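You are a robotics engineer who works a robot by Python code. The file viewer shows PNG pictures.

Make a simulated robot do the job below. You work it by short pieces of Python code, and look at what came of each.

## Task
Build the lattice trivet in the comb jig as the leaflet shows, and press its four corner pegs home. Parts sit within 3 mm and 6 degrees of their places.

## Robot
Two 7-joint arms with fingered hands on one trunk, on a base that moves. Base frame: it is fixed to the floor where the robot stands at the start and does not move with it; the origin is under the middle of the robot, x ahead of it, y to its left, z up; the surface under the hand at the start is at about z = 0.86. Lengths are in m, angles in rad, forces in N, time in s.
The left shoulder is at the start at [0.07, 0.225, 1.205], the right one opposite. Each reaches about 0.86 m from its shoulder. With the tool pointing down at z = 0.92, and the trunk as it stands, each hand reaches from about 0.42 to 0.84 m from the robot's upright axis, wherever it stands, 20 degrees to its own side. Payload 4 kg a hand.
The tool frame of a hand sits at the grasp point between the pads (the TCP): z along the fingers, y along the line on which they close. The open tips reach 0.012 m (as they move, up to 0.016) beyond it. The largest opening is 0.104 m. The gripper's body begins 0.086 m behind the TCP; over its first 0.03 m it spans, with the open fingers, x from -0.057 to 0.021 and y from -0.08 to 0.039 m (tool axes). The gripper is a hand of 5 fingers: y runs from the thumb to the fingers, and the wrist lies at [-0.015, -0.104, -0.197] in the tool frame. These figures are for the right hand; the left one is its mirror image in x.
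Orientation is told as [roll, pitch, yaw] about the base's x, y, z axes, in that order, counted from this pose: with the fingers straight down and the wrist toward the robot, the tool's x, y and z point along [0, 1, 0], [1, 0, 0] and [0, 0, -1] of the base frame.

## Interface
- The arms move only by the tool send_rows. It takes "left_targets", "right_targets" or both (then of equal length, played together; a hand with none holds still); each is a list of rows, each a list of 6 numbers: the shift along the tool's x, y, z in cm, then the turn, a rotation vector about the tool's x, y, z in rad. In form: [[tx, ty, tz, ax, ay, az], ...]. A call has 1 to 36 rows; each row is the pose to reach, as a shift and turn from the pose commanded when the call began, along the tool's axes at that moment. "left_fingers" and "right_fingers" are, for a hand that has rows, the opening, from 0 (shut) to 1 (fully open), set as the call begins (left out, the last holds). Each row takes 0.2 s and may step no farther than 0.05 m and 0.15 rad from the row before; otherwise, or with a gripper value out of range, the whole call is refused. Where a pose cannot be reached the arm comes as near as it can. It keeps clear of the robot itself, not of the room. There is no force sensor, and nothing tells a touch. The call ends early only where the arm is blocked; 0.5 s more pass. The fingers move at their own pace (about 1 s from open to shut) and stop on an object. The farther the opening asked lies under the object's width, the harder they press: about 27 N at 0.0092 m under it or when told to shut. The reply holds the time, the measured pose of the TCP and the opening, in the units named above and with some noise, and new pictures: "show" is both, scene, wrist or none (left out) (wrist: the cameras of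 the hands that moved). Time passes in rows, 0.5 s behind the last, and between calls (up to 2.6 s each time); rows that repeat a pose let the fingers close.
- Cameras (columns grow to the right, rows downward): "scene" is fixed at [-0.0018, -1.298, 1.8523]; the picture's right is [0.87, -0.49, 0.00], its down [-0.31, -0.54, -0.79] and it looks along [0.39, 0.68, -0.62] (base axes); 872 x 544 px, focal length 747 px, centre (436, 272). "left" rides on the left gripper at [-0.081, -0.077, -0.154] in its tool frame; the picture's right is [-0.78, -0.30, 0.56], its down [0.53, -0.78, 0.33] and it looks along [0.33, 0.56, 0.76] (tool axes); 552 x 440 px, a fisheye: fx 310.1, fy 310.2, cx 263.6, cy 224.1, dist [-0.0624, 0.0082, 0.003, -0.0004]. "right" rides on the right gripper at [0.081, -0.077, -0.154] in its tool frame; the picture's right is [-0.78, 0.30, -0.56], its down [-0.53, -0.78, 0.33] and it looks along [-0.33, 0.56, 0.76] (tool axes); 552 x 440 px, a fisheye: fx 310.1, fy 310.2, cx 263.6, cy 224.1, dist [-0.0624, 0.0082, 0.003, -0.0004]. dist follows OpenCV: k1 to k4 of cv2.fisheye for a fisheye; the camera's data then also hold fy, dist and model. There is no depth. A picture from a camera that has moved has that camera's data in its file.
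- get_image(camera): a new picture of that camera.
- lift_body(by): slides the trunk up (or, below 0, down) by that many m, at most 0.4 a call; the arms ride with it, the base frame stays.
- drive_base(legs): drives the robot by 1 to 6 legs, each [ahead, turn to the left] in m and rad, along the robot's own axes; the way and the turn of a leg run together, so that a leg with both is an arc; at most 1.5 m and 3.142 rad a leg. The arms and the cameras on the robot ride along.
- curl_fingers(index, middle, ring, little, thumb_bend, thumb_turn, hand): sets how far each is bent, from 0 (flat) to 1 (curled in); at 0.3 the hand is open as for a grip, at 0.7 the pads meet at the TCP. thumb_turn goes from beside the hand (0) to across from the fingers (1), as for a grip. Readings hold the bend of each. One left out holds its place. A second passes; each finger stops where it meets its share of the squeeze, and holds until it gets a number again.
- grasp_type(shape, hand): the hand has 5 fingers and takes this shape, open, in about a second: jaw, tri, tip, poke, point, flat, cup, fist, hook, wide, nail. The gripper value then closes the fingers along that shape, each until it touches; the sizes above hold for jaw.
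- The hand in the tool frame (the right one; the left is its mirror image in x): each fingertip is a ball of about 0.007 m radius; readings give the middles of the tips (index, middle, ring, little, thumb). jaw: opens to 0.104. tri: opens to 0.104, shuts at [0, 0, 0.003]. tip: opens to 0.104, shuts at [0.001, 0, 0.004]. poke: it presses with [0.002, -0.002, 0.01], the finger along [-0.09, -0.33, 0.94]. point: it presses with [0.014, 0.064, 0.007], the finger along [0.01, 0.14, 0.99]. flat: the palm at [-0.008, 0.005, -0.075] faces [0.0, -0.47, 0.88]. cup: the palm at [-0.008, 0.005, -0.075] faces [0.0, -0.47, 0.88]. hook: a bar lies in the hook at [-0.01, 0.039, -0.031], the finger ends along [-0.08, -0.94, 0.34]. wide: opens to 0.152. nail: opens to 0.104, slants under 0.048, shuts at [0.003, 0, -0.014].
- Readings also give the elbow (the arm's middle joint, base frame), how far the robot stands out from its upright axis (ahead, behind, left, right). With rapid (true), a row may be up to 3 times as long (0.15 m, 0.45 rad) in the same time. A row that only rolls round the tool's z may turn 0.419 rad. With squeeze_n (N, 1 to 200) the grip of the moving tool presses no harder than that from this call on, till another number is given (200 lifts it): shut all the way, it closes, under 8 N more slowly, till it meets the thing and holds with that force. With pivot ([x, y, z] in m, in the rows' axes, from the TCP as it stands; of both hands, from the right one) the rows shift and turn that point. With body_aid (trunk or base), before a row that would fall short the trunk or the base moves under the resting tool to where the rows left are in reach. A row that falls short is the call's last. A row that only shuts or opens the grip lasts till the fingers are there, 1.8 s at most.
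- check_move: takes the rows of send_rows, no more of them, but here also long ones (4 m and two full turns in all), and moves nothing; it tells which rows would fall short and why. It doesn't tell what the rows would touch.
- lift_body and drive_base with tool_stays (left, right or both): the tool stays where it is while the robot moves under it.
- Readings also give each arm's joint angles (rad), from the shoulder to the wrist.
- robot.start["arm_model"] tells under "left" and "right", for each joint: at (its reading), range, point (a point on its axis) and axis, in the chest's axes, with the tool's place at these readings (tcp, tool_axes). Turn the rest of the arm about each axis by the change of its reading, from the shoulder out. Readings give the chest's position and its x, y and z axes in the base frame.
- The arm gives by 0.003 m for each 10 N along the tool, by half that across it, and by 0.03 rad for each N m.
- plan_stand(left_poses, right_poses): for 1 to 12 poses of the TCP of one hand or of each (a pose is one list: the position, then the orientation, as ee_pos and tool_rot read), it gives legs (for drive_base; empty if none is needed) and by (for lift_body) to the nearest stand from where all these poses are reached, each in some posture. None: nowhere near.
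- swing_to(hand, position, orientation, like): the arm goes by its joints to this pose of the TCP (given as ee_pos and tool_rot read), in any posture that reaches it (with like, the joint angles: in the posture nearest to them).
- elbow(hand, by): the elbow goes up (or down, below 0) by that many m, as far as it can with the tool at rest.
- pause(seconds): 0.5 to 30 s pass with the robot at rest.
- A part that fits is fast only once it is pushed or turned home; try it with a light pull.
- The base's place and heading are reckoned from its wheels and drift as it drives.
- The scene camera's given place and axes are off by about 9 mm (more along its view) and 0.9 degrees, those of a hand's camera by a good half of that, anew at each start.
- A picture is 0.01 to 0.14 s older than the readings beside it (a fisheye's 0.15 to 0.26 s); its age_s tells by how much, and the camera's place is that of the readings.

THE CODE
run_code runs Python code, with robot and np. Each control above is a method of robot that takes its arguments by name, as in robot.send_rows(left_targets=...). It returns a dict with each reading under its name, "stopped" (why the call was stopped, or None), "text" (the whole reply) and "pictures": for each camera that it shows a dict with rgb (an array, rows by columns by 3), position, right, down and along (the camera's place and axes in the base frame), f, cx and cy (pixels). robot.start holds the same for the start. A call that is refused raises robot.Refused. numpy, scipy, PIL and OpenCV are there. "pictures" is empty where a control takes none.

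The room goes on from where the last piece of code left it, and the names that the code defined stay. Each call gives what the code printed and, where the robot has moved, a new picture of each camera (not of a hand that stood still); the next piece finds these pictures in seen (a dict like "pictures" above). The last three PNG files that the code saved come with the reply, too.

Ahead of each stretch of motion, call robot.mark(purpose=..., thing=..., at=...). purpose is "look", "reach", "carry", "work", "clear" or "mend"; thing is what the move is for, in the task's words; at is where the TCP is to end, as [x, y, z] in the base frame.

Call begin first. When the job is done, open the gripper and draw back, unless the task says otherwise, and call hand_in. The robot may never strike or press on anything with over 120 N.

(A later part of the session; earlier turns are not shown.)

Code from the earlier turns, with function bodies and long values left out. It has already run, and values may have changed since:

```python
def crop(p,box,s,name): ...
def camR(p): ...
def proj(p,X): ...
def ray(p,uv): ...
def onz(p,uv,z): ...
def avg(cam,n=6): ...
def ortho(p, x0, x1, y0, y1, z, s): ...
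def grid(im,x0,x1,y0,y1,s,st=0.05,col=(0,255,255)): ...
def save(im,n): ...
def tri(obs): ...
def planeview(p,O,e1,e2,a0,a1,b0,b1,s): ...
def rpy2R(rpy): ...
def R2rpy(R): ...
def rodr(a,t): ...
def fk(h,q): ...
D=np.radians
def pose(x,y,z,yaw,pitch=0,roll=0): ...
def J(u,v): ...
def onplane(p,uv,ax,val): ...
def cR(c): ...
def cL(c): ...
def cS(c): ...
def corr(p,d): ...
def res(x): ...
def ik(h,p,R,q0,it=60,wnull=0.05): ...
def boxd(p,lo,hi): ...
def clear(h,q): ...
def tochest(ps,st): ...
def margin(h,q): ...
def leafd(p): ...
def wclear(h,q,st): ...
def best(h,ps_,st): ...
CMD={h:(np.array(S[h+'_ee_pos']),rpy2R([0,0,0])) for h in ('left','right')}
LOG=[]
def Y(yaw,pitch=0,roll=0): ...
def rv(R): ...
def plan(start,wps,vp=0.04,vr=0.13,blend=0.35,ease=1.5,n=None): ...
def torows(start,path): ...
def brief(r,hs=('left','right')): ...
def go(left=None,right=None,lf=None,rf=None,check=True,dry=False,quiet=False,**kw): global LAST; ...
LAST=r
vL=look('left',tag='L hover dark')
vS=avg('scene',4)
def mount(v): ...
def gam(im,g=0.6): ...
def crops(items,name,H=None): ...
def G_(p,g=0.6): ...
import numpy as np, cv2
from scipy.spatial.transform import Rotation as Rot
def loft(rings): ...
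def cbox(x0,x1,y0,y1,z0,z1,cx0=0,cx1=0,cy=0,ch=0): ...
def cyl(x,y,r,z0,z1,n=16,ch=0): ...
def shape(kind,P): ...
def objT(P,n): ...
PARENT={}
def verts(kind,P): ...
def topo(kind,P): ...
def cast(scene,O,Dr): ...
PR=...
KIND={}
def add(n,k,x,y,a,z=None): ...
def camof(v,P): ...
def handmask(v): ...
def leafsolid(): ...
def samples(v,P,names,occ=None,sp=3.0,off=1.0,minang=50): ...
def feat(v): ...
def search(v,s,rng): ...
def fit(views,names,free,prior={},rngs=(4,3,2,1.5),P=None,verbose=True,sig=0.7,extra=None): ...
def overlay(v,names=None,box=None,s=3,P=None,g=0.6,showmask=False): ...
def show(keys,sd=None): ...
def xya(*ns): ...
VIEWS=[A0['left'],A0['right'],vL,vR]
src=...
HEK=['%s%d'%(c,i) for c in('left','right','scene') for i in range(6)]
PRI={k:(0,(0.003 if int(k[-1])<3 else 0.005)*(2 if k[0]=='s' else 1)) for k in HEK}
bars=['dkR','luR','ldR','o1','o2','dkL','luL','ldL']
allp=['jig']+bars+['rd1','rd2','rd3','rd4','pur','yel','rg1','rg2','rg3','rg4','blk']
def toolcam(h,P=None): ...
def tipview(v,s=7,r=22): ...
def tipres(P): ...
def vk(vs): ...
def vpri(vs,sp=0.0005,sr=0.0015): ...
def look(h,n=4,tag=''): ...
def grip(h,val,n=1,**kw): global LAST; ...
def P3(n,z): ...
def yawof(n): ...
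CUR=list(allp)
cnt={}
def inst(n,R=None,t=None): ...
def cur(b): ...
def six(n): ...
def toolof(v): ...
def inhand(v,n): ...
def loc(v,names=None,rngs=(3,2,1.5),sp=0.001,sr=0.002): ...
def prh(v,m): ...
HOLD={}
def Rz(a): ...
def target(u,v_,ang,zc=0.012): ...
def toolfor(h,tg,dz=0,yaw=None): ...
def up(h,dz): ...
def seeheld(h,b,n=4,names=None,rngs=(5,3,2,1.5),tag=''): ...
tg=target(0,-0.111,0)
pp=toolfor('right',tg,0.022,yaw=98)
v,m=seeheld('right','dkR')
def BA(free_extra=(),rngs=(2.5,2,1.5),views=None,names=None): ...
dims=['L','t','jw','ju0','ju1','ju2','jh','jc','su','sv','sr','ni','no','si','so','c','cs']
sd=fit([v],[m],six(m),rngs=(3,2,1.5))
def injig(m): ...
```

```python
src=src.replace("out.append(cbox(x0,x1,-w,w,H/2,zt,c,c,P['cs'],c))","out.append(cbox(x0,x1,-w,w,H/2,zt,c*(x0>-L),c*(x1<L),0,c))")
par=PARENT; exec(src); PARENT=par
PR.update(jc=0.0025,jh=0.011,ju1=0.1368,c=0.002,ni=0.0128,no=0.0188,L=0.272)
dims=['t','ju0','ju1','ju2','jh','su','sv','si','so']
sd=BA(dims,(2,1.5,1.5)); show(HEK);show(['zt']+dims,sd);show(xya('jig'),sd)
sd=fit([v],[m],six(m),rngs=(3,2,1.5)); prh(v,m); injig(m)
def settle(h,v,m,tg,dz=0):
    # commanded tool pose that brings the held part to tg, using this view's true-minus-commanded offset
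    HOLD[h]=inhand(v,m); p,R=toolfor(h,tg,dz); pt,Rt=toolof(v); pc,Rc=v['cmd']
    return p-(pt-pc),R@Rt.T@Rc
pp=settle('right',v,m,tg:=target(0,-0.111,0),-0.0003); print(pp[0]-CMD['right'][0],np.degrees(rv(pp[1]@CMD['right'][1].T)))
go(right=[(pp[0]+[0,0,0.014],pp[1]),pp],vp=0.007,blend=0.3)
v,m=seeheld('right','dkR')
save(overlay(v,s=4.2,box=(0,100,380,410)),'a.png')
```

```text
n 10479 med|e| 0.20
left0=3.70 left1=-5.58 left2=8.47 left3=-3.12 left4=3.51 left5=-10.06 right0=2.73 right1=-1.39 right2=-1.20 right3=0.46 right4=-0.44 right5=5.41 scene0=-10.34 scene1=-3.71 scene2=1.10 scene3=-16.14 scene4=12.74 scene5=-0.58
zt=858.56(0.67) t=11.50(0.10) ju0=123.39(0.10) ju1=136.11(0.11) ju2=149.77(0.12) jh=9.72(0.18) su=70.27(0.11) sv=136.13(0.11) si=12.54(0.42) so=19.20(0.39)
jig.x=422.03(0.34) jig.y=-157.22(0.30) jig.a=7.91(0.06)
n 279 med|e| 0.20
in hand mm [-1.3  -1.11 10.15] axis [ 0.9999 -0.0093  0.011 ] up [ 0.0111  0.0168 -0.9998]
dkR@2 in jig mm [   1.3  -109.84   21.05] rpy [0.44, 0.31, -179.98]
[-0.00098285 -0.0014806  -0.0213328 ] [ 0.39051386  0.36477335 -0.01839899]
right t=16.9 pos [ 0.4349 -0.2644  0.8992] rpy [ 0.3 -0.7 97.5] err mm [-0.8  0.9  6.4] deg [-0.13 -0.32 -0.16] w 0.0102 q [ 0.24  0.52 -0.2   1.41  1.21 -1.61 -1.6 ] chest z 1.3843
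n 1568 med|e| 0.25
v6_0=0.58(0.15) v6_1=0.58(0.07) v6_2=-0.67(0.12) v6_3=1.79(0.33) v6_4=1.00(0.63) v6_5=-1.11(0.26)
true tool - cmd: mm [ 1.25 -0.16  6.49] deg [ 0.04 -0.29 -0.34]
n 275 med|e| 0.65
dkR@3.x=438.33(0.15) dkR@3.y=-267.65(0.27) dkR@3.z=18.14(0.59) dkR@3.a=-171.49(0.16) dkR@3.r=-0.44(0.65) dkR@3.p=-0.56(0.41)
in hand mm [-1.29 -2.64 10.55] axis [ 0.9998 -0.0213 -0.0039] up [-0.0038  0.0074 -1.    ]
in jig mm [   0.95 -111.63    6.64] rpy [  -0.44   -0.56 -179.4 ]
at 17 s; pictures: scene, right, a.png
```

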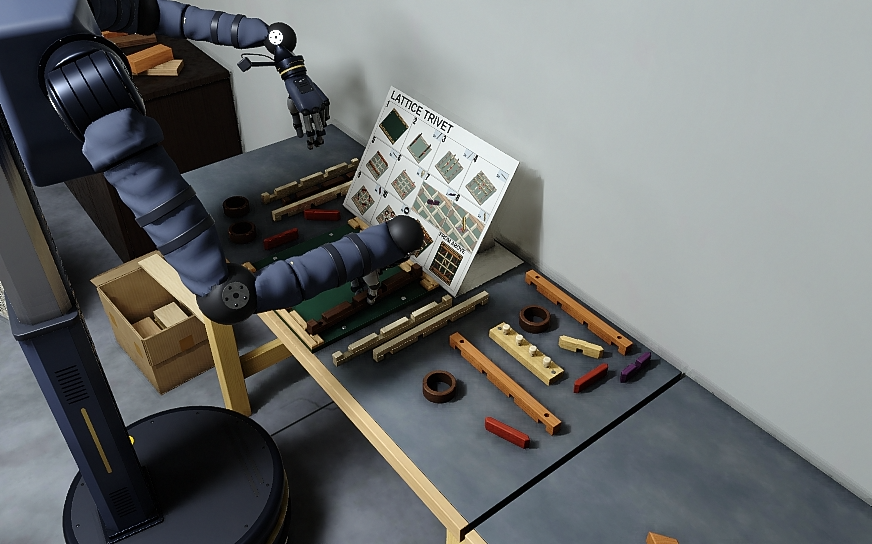

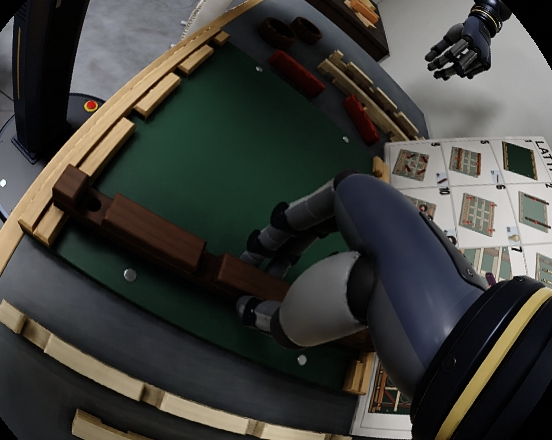

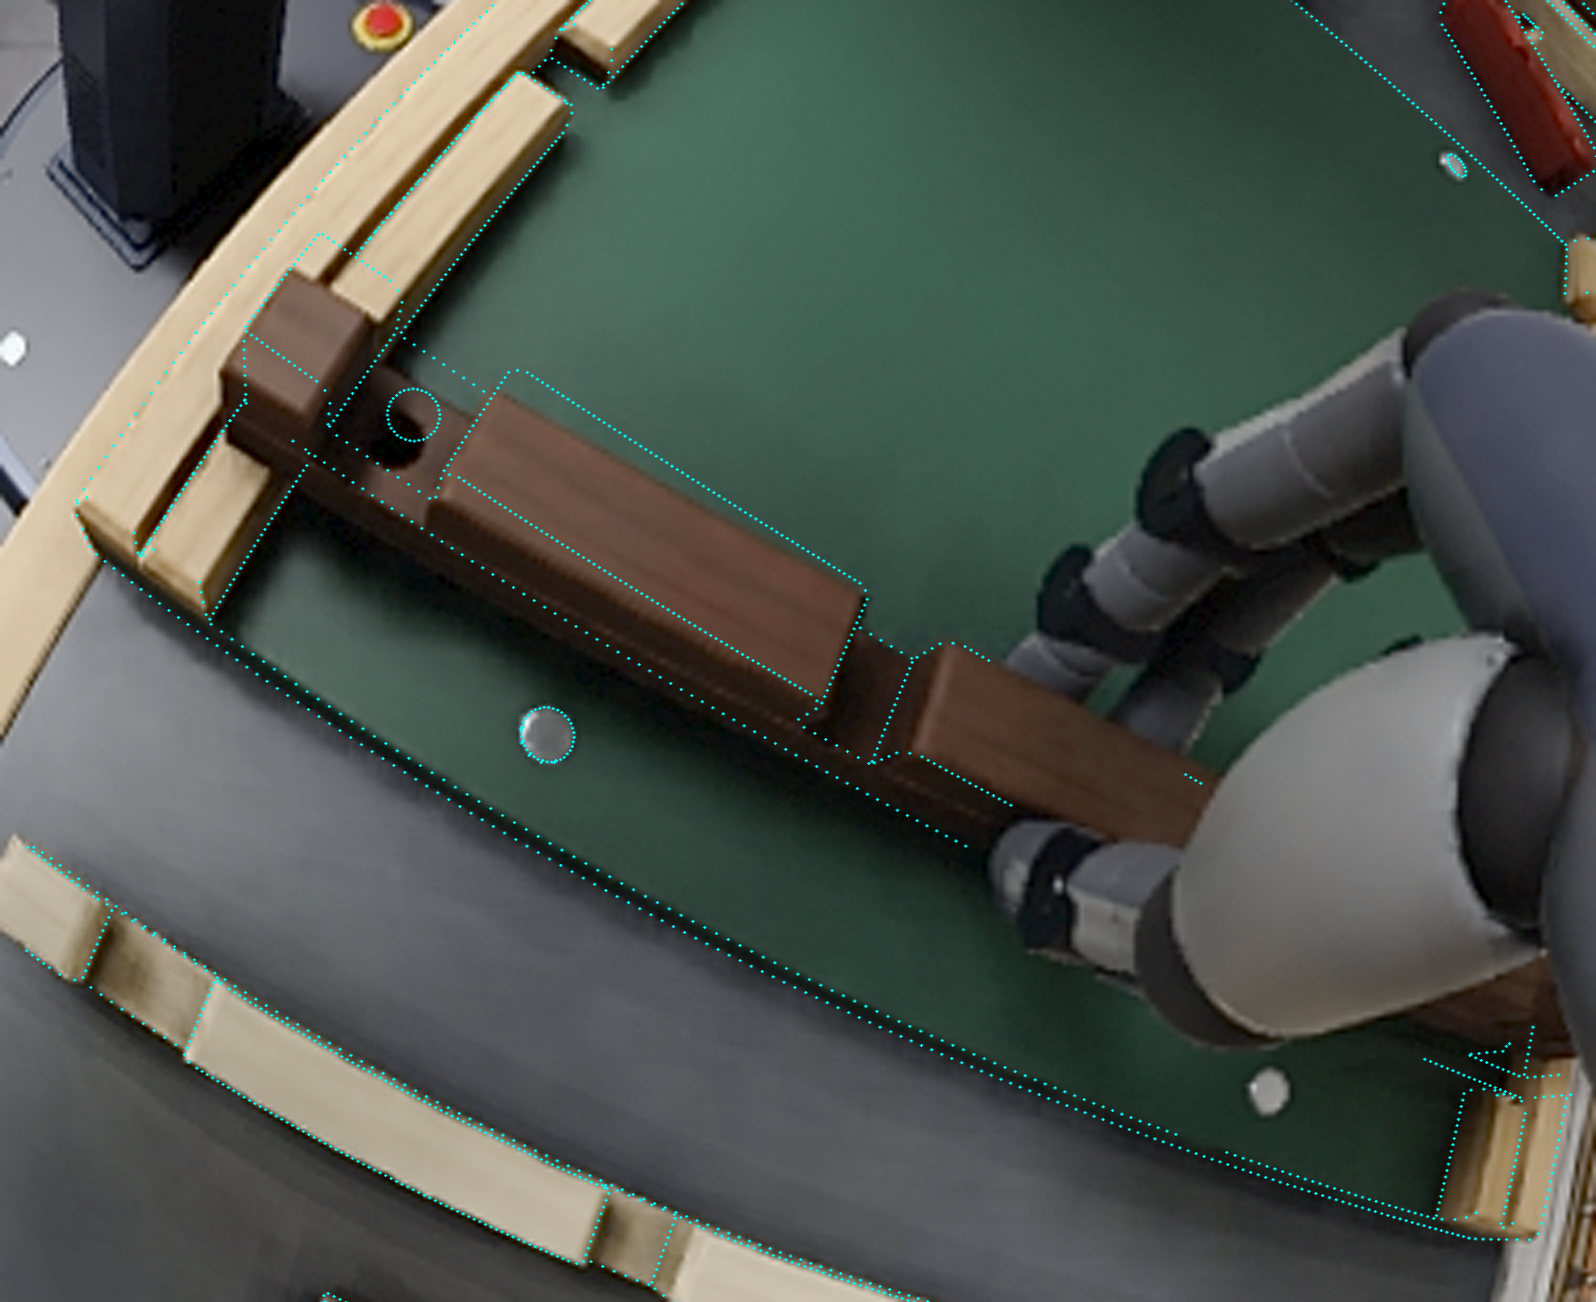

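```python
PR[m+'.a']+=D(3); 
sd=fit([v],[m],six(m),rngs=(8,6,4,3,2,1.5)); prh(v,m); injig(m)
print(LAST['right_fingertips'],LAST['right_bend'])
w=avg('scene',6); w['objs']=list(CUR)
save(overlay(v,s=4.2,box=(0,100,380,410)),'a.png')
save(overlay(w,[m,'jig'],s=9,box=(280,240,450,360)),'b.png')
```

```text
n 257 med|e| 0.23
in hand mm [-1.09 -1.43  9.66] axis [ 0.9972 -0.0747  0.0101] up [ 0.0116  0.0197 -0.9997]
dkR@3 in jig mm [   0.96 -110.58    7.55] rpy [0.29, 0.29, -176.35]
[[0.0094, 0.0102, 0.004], [-0.0086, 0.012, 0.003], [-0.0252, -0.0043, -0.0659], [-0.0362, -0.0051, -0.0704], [0.0011, -0.0161, 0.0033]] [0.66, 0.67, 1.0, 1.0, 0.65, 1.0]
at 17 s; pictures: a.png, b.png
```

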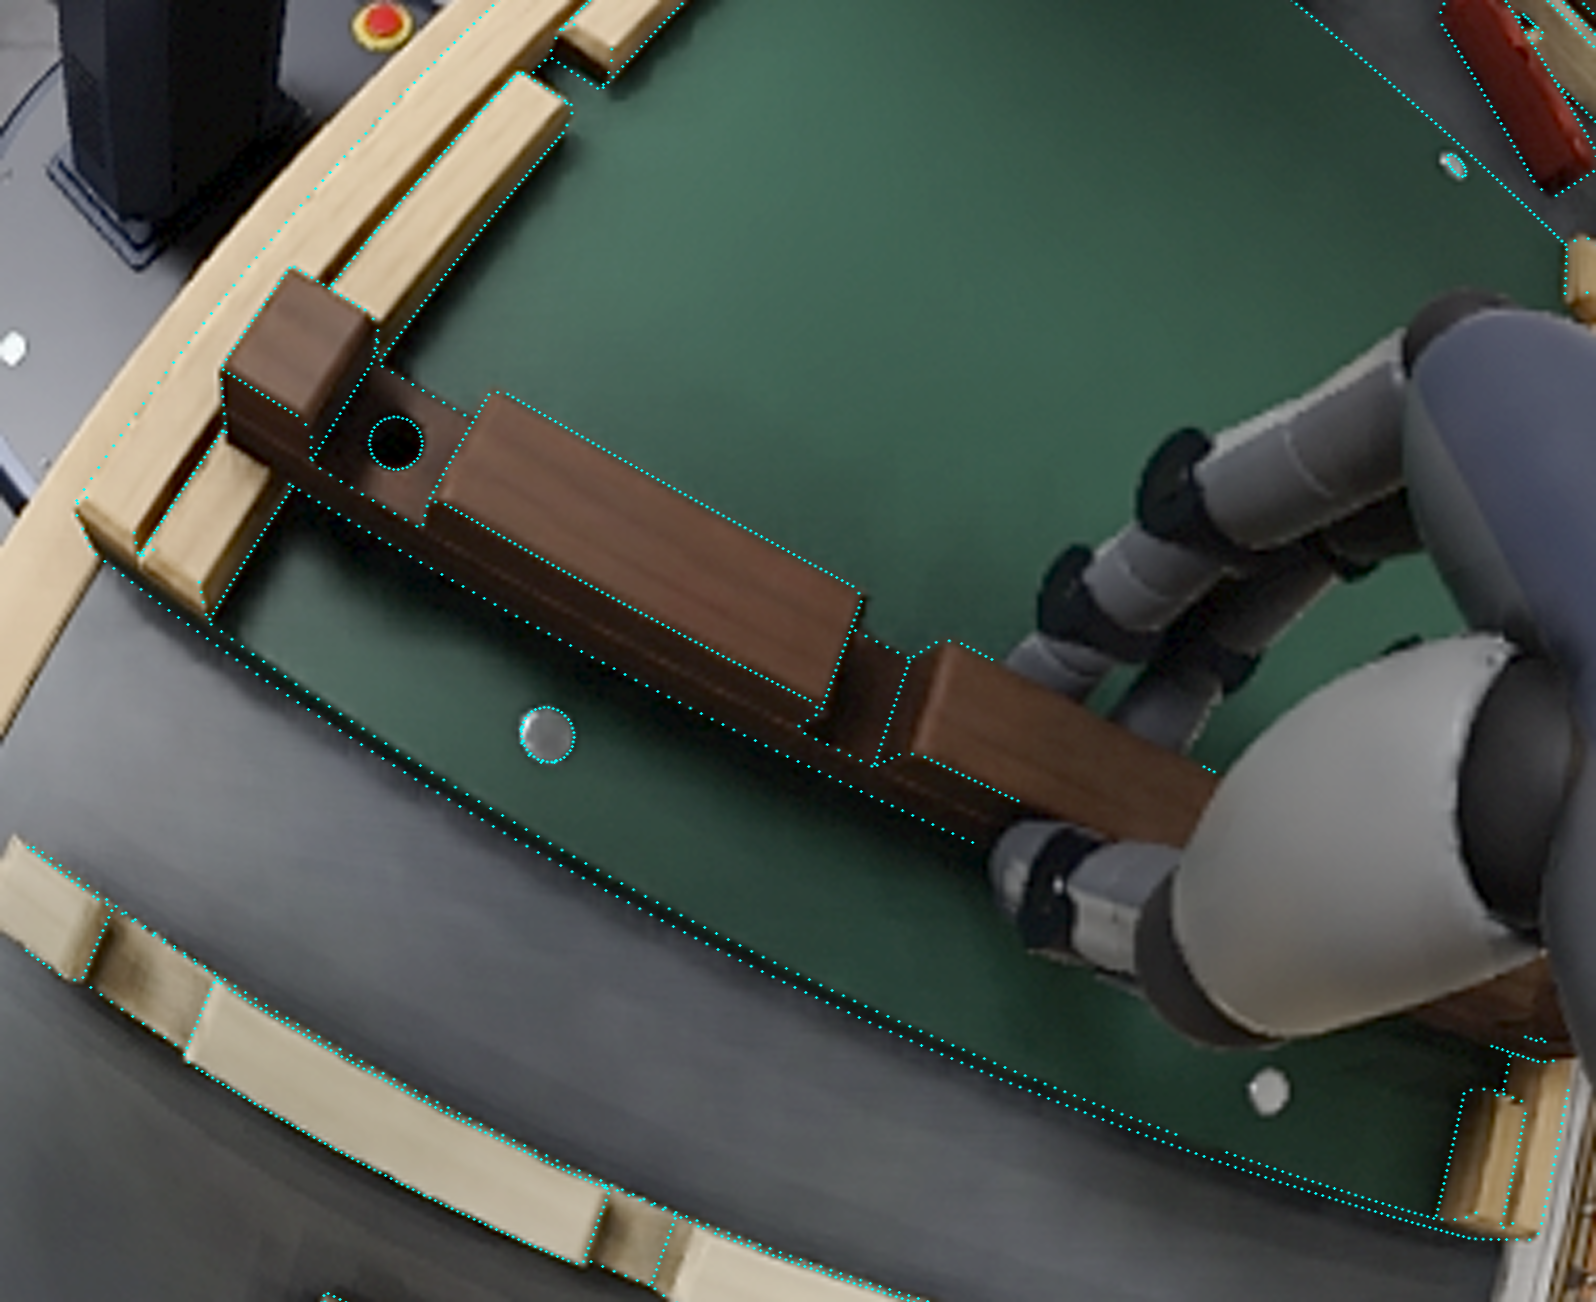

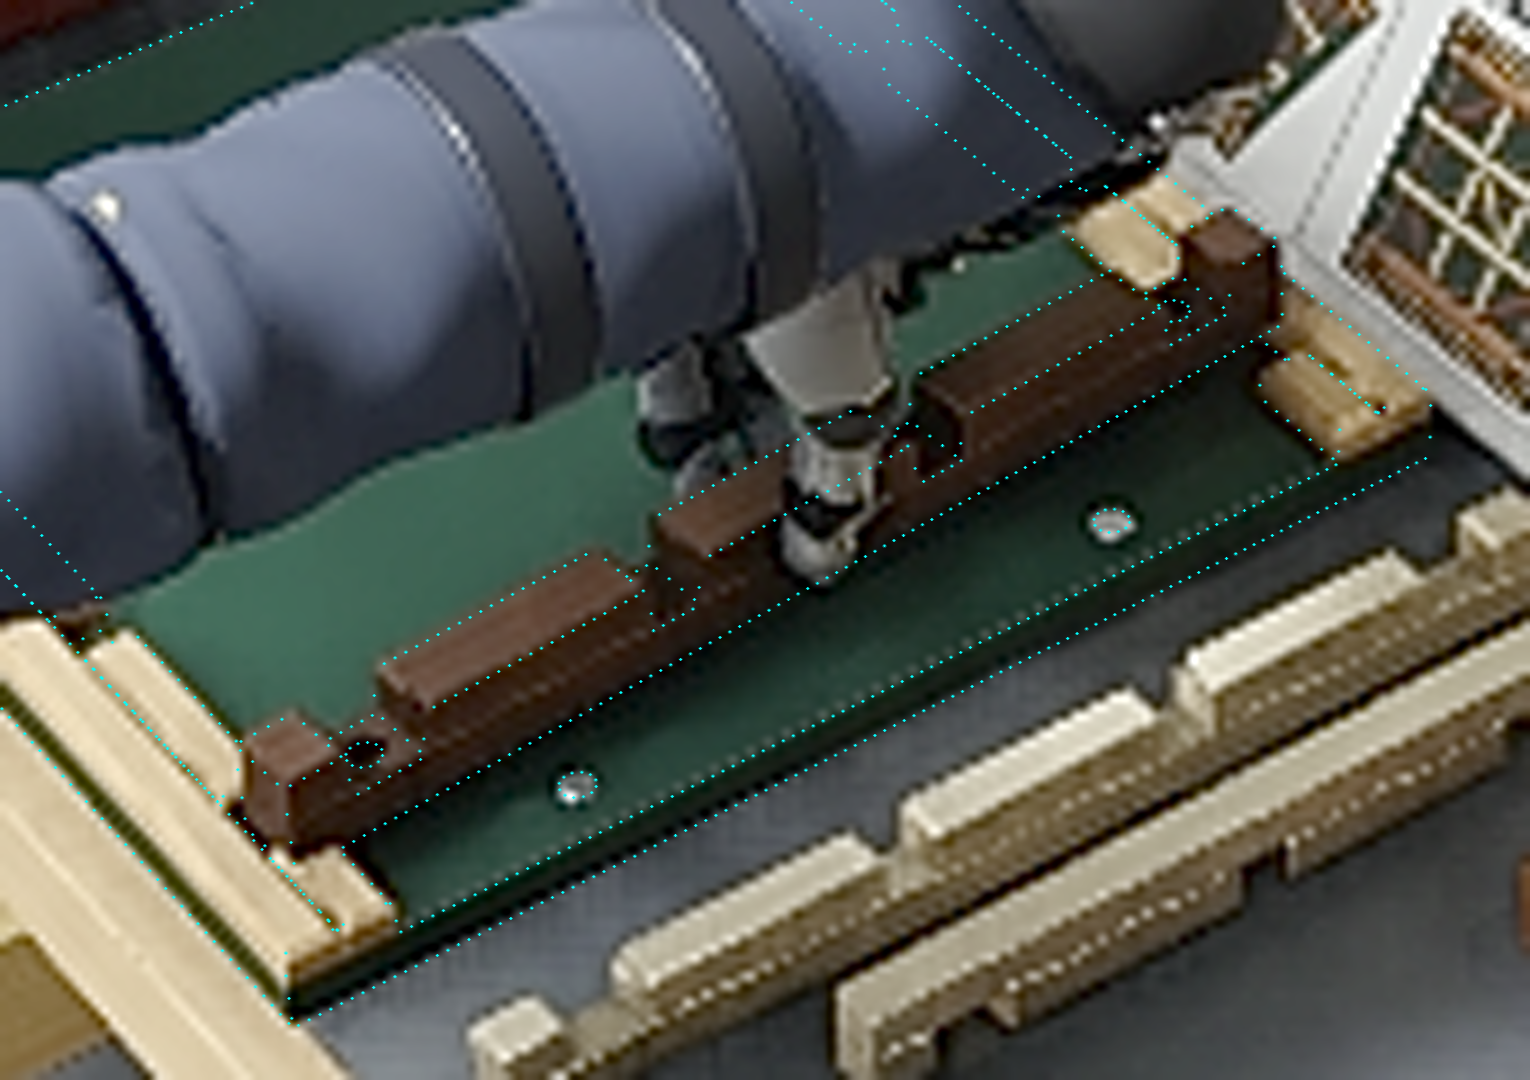

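```python
HOLD['right']=inhand(v,m)
robot.mark(purpose='mend',thing='right dark bar',at=list(CMD['right'][0]+[0,0,0.014]))
go(right=[up('right',0.014)],vp=0.007)
print(LAST['right_fingertips'],LAST['right_bend'])
v,m=seeheld('right','dkR',rngs=(10,8,6,4,3,2,1.5))
save(overlay(v,s=3.5,box=(0,100,380,410)),'a.png')
```

```text
right t=18.0 pos [ 0.4364 -0.2656  0.9062] rpy [ 0.7 -0.6 97.3] err mm [ 0.7 -0.3 -0.6] deg [-0.23  0.07 -0.27] w 0.0101 q [ 0.24  0.53 -0.19  1.44  1.22 -1.62 -1.57] chest z 1.3844
[[0.0089, 0.011, 0.0042], [-0.0086, 0.012, 0.003], [-0.0252, -0.0043, -0.0659], [-0.0362, -0.0051, -0.0704], [0.0013, -0.016, 0.0029]] [0.66, 0.67, 1.0, 1.0, 0.65, 1.0]
n 1547 med|e| 0.24
v7_0=0.20(0.15) v7_1=0.74(0.07) v7_2=-1.48(0.13) v7_3=2.31(0.34) v7_4=0.18(0.64) v7_5=0.17(0.26)
true tool - cmd: mm [ 1.15 -0.89 -2.46] deg [-0.08  0.01 -0.32]
n 287 med|e| 0.21
dkR@4.x=438.07(0.09) dkR@4.y=-267.35(0.14) dkR@4.z=23.31(0.29) dkR@4.a=-172.80(0.08) dkR@4.r=-0.63(0.30) dkR@4.p=0.84(0.19)
in hand mm [-1.02 -1.61 10.45] axis [0.9997 0.0015 0.0263] up [ 0.0263  0.0027 -0.9997]
in jig mm [   0.73 -111.29   11.81] rpy [ -0.63   0.84 179.29]
at 18 s; pictures: scene, right, a.png
```

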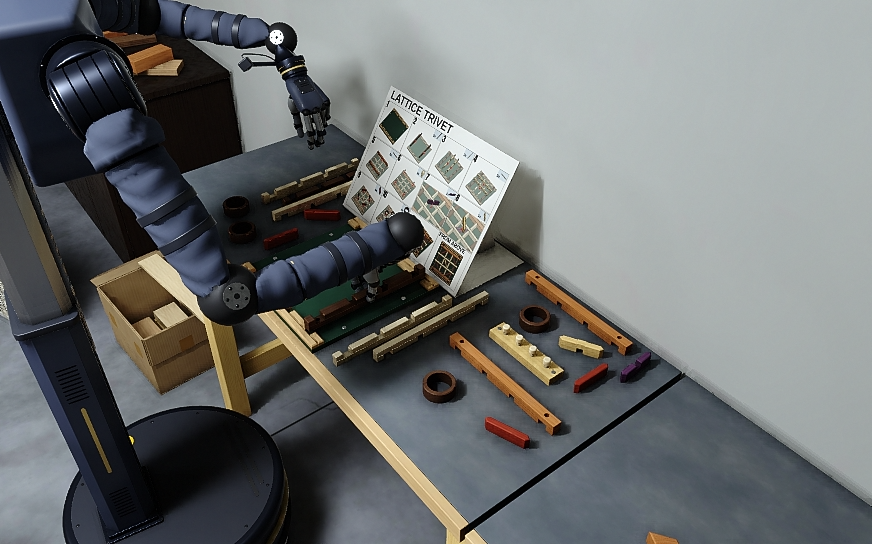

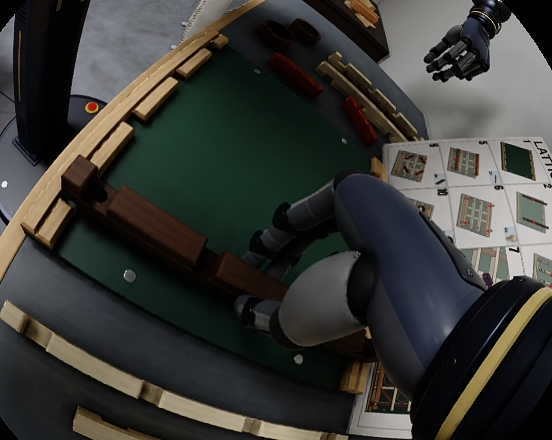

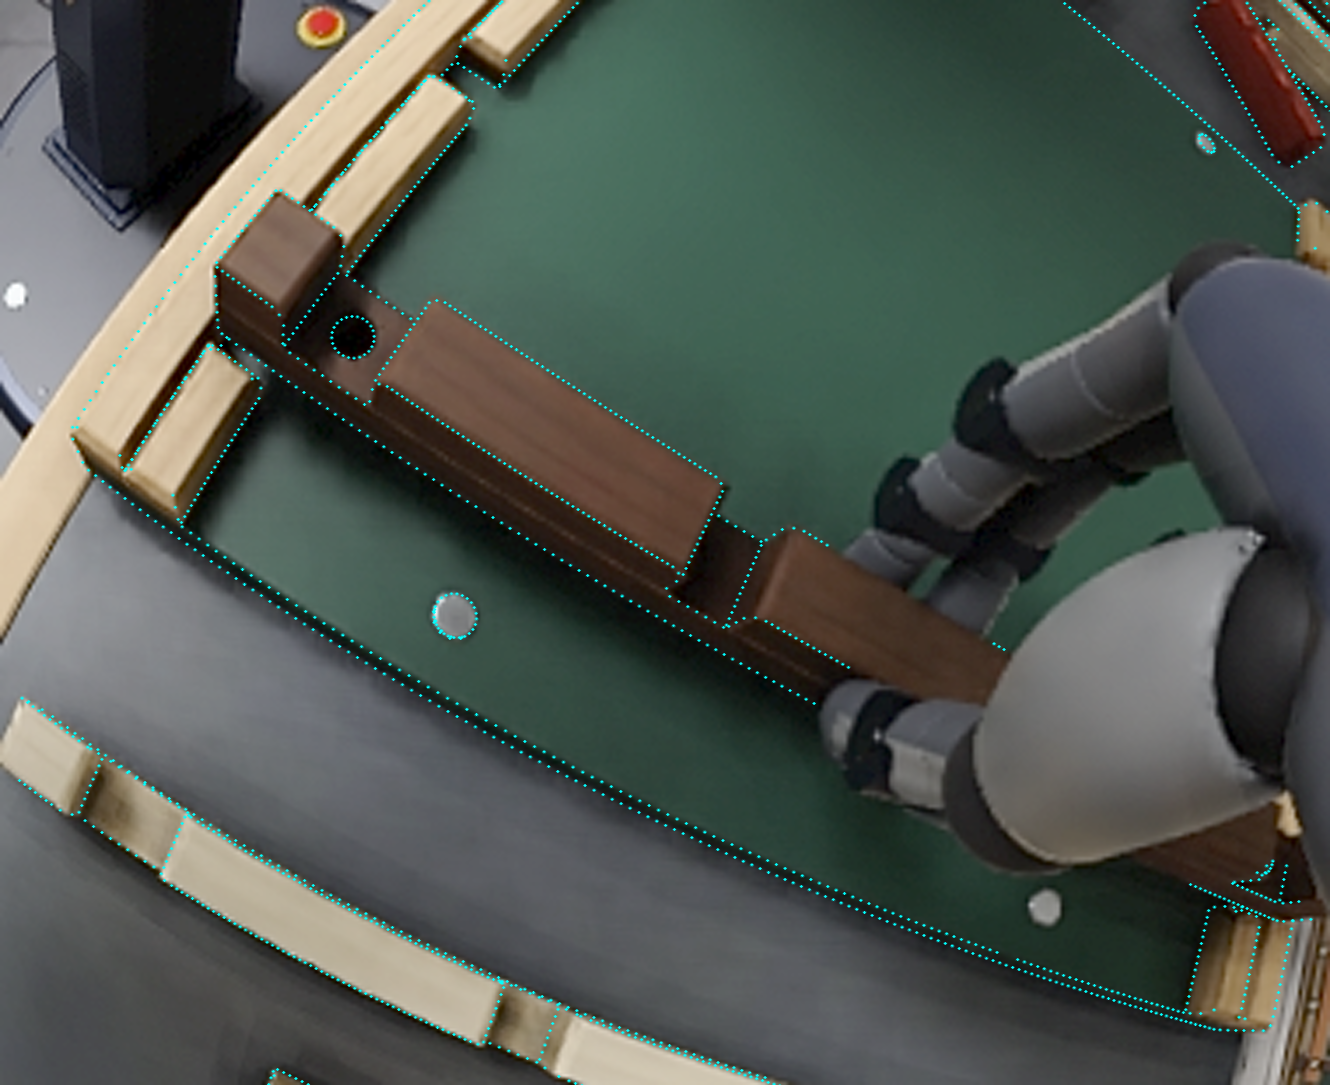

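```python
w=avg('scene',6); w['objs']=list(CUR)
v2=avg('right',10)
crops([(v2,(15,135,115,255),8,0.6),(v2,(325,320,395,405),9,0.6)],'a.png')
crops([(w,(290,305,330,350),17,0.6),(w,(400,252,445,297),17,0.6)],'b.png')
print(v['age_s'],v2['age_s'],[a['age_s'] for a in VIEWS])
```

```text
0.158 0.158 [0.235, 0.168, 0.242, 0.175, 0.178, 0.18, 0.187, 0.158]
at 18 s; pictures: a.png, b.png
```

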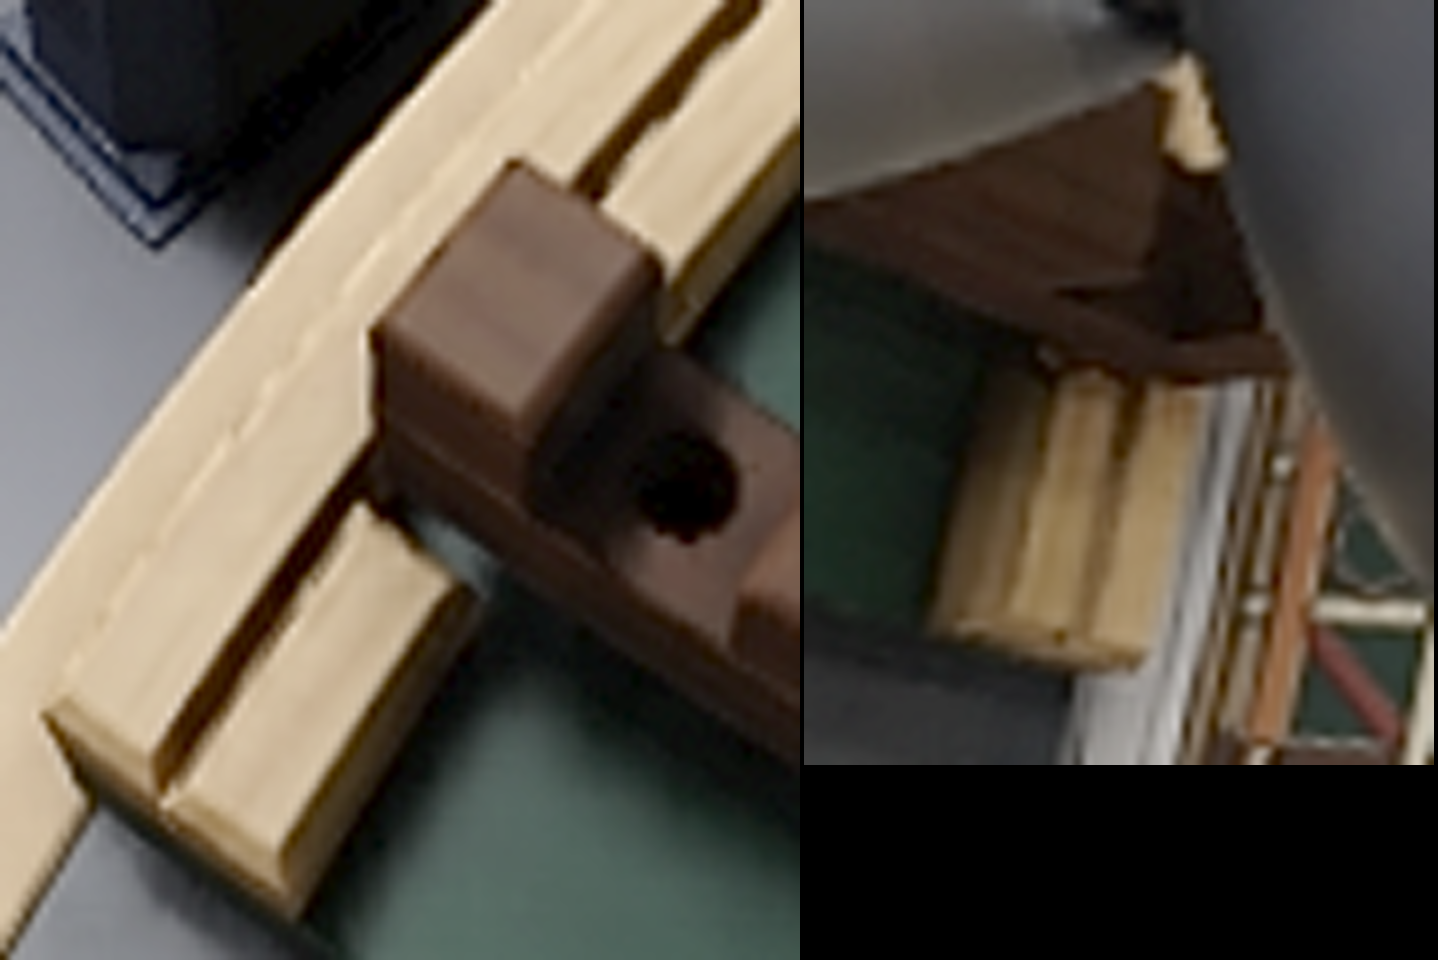

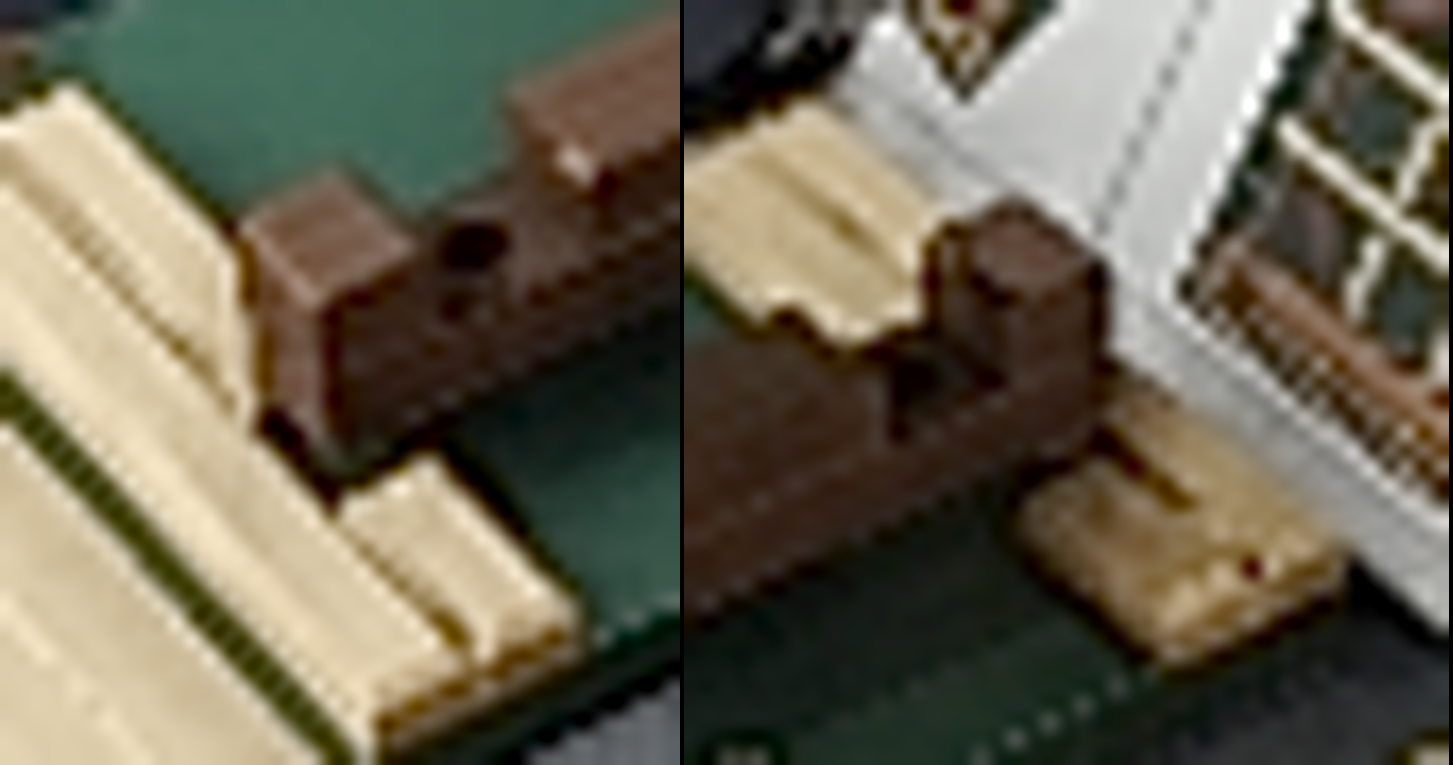

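```python
def plan(start,wps,vp=0.04,vr=0.13,blend=0.35,ease=1.5,n=None,_old=plan):
    return _old(start,wps,vp,vr,blend,ease,n)
pp=settle('right',v,m,tg,0.0); pp=(pp[0]-[0,0,0.0018],pp[1]); print(pp[0]-CMD['right'][0],np.degrees(rv(pp[1]@CMD['right'][1].T)))
c0=CMD['right'][0]
robot.mark(purpose='carry',thing='right dark bar',at=list(pp[0]))
def rows(h,path,f=None,quiet=False,**kw):
    global LAST
    args={h+'_targets':torows(CMD[h],path)}
    if f is not None: args[h+'_fingers']=float(f)
    r=robot.send_rows(**args,**kw); LAST=r; CMD[h]=path[-1]; LOG.append((dict(CMD),{k:v for k,v in r.items() if k!='pictures'}))
    if not quiet: brief(r,[h]); print('tips',r[h+'_fingertips'][:2],r[h+'_fingertips'][4])
    if r['stopped']: print(r['text']); raise RuntimeError('stopped')
    return r
dzs=[0.0128,0.0115,0.0095,0.0075,0.005,0.002,0.0003,0]
print(c0[2]-pp[0][2])
rows('right',[(pp[0]+[0,0,d],pp[1]) for d in dzs])
v,m=seeheld('right','dkR',rngs=(10,8,6,4,3,2,1.5))
save(overlay(v,s=3.5,box=(0,100,380,410)),'a.png')
```

```text
[-0.00048822  0.00046462 -0.01361257] [-0.73259338  0.75272647  0.70548332]
0.013612567523490049
right t=19.8 pos [ 0.4361 -0.266   0.8918] rpy [ 1.6 -0.3 98.1] err mm [ 0.9 -1.2 -1.4] deg [ 0.04  0.12 -0.16] w 0.0096 q [ 0.26  0.52 -0.22  1.39  1.2  -1.61 -1.6 ] chest z 1.3844
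tips [[0.0087, 0.0114, 0.0043], [-0.0082, 0.0117, 0.0038]] [0.0013, -0.016, 0.0029]
n 1563 med|e| 0.25
v8_0=-0.72(0.14) v8_1=0.05(0.07) v8_2=-0.92(0.12) v8_3=0.39(0.33) v8_4=-0.16(0.62) v8_5=0.05(0.25)
true tool - cmd: mm [ 0.97 -0.83 -0.37] deg [ 0.2   0.1  -0.22]
n 258 med|e| 0.22
dkR@5.x=436.78(0.10) dkR@5.y=-266.92(0.20) dkR@5.z=11.46(0.28) dkR@5.a=-172.43(0.10) dkR@5.r=-0.31(0.42) dkR@5.p=0.09(0.18)
in hand mm [-0.71 -1.51 10.78] axis [0.9995 0.0092 0.0289] up [ 0.0289  0.0025 -0.9996]
in jig mm [-4.8000e-01 -1.1069e+02 -4.0000e-02] rpy [-3.1000e-01  9.0000e-02  1.7966e+02]
at 20 s; pictures: scene, right, a.png
```

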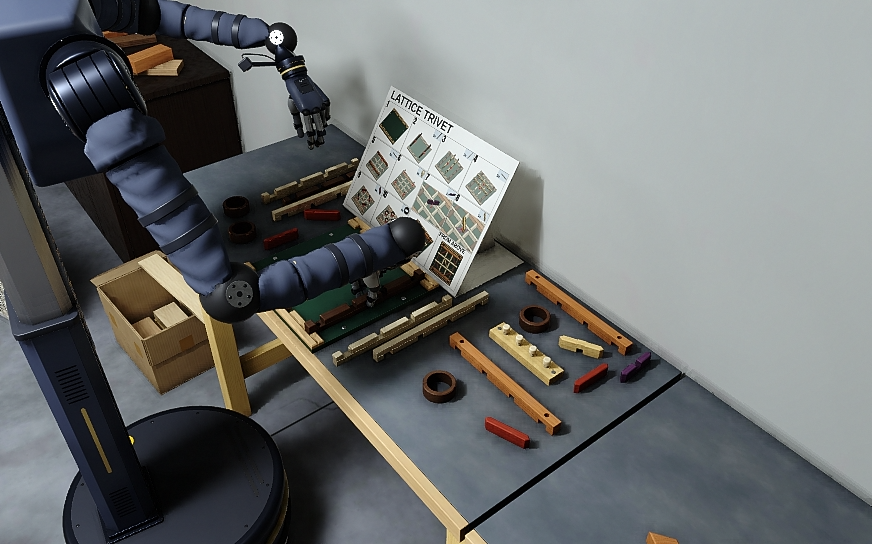

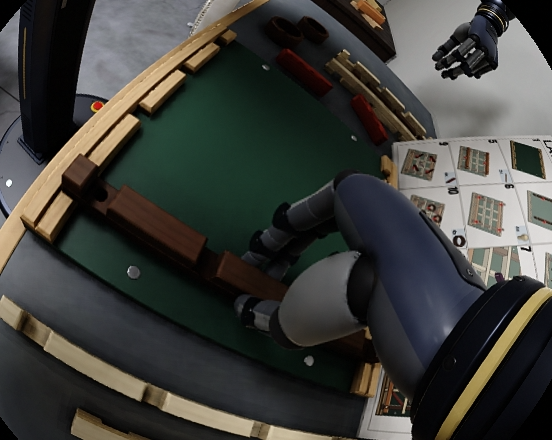

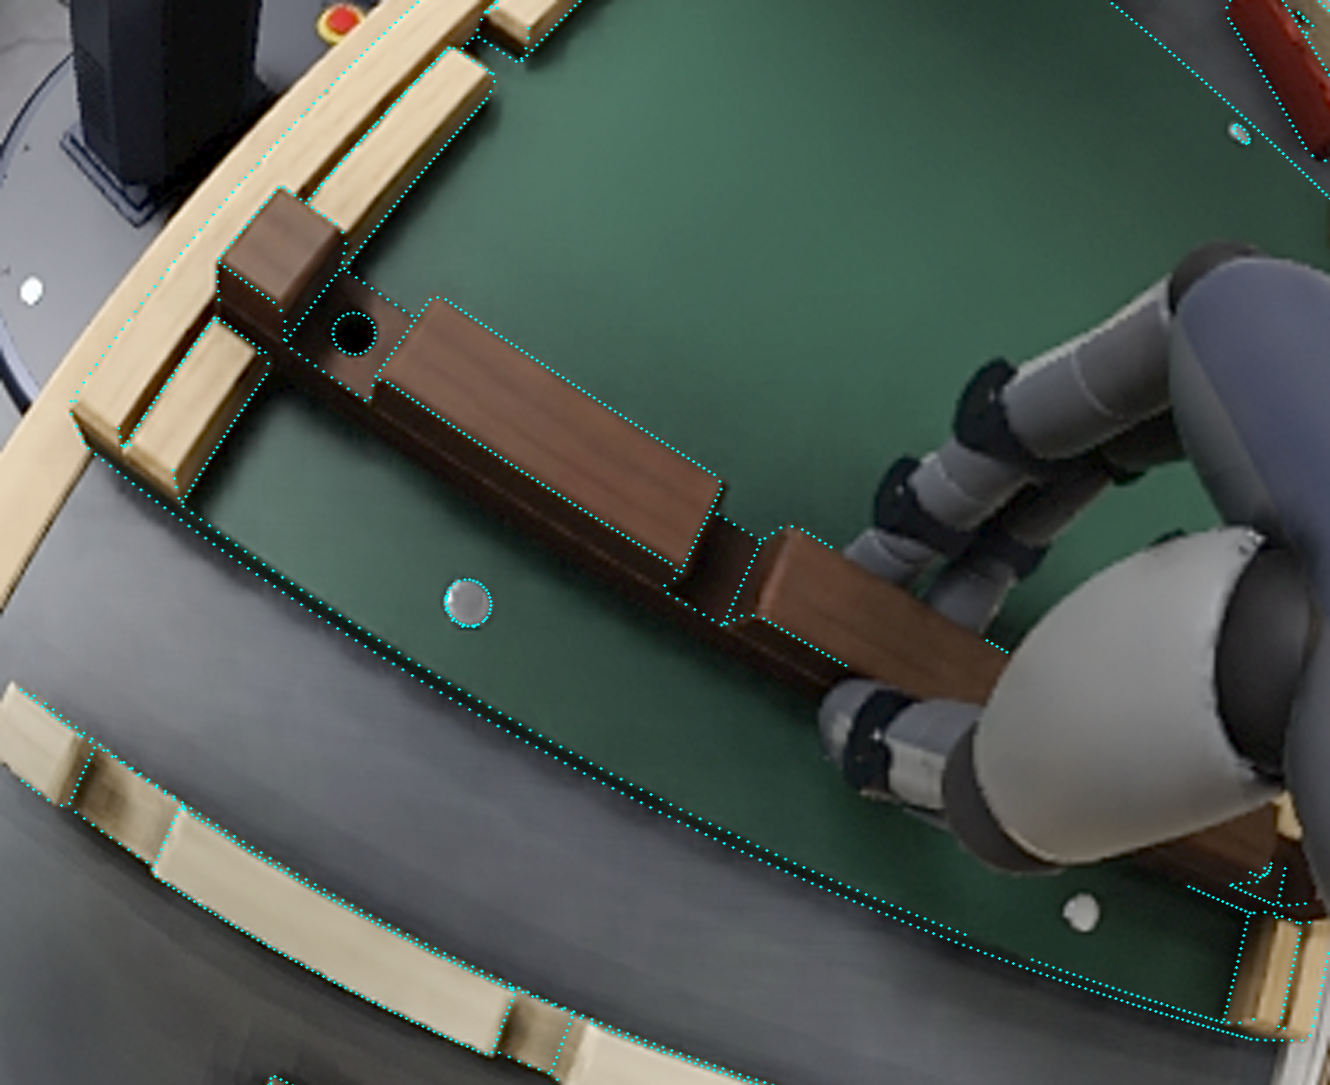

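```python
tc=toolcam('right')
for nm,uv in [('DIP',(262,243)),('PIP',(289,219)),('MCP',(349,184)),('DIP ring',(256,240)),('PIP ring',(281,215))]:
    print(nm,np.round(onplane(tc,uv,0,0.011 if 'ring' not in nm else 0.018)*1e3,1))
for nm,uv in [('thIP',(247,314)),('thMCP',(275,330))]: print(nm,np.round(onplane(tc,uv,0,0.008)*1e3,1))
def rel(a,b):
    Ra,ta=objT(PR,a);Rb,tb=objT(PR,b); return np.round(Ra.T@(tb-ta)*1e3,1),round(np.degrees(PR[b+'.a']-PR[a+'.a']),2)
print(rel('dkL','ldL'),rel('dkL','luL'),rel('luR','ldR'),rel('ldL','rd1'))
crops([(vL,(140,160,300,290),6,0.55),(VIEWS[5],(410,10,510,100),6,0.6)],'a.png')
```

```text
DIP [11.  20.9 -7.4]
PIP [ 11.   29.5 -30.9]
MCP [ 11.   30.1 -77.7]
DIP ring [ 18.   16.6 -13.2]
PIP ring [ 18.   26.3 -33.5]
thIP [  8.  -26.8 -14.2]
thMCP [  8.  -38.3 -45.4]
(array([-44.4, -31.8,   0. ]), np.float64(0.03)) (array([-29.3,  50.8,   0. ]), np.float64(0.94)) (array([ 64. , -36.8,   0. ]), np.float64(0.01)) (array([-43.3, -60.8,   0. ]), np.float64(-40.44))
at 20 s; pictures: a.png
```

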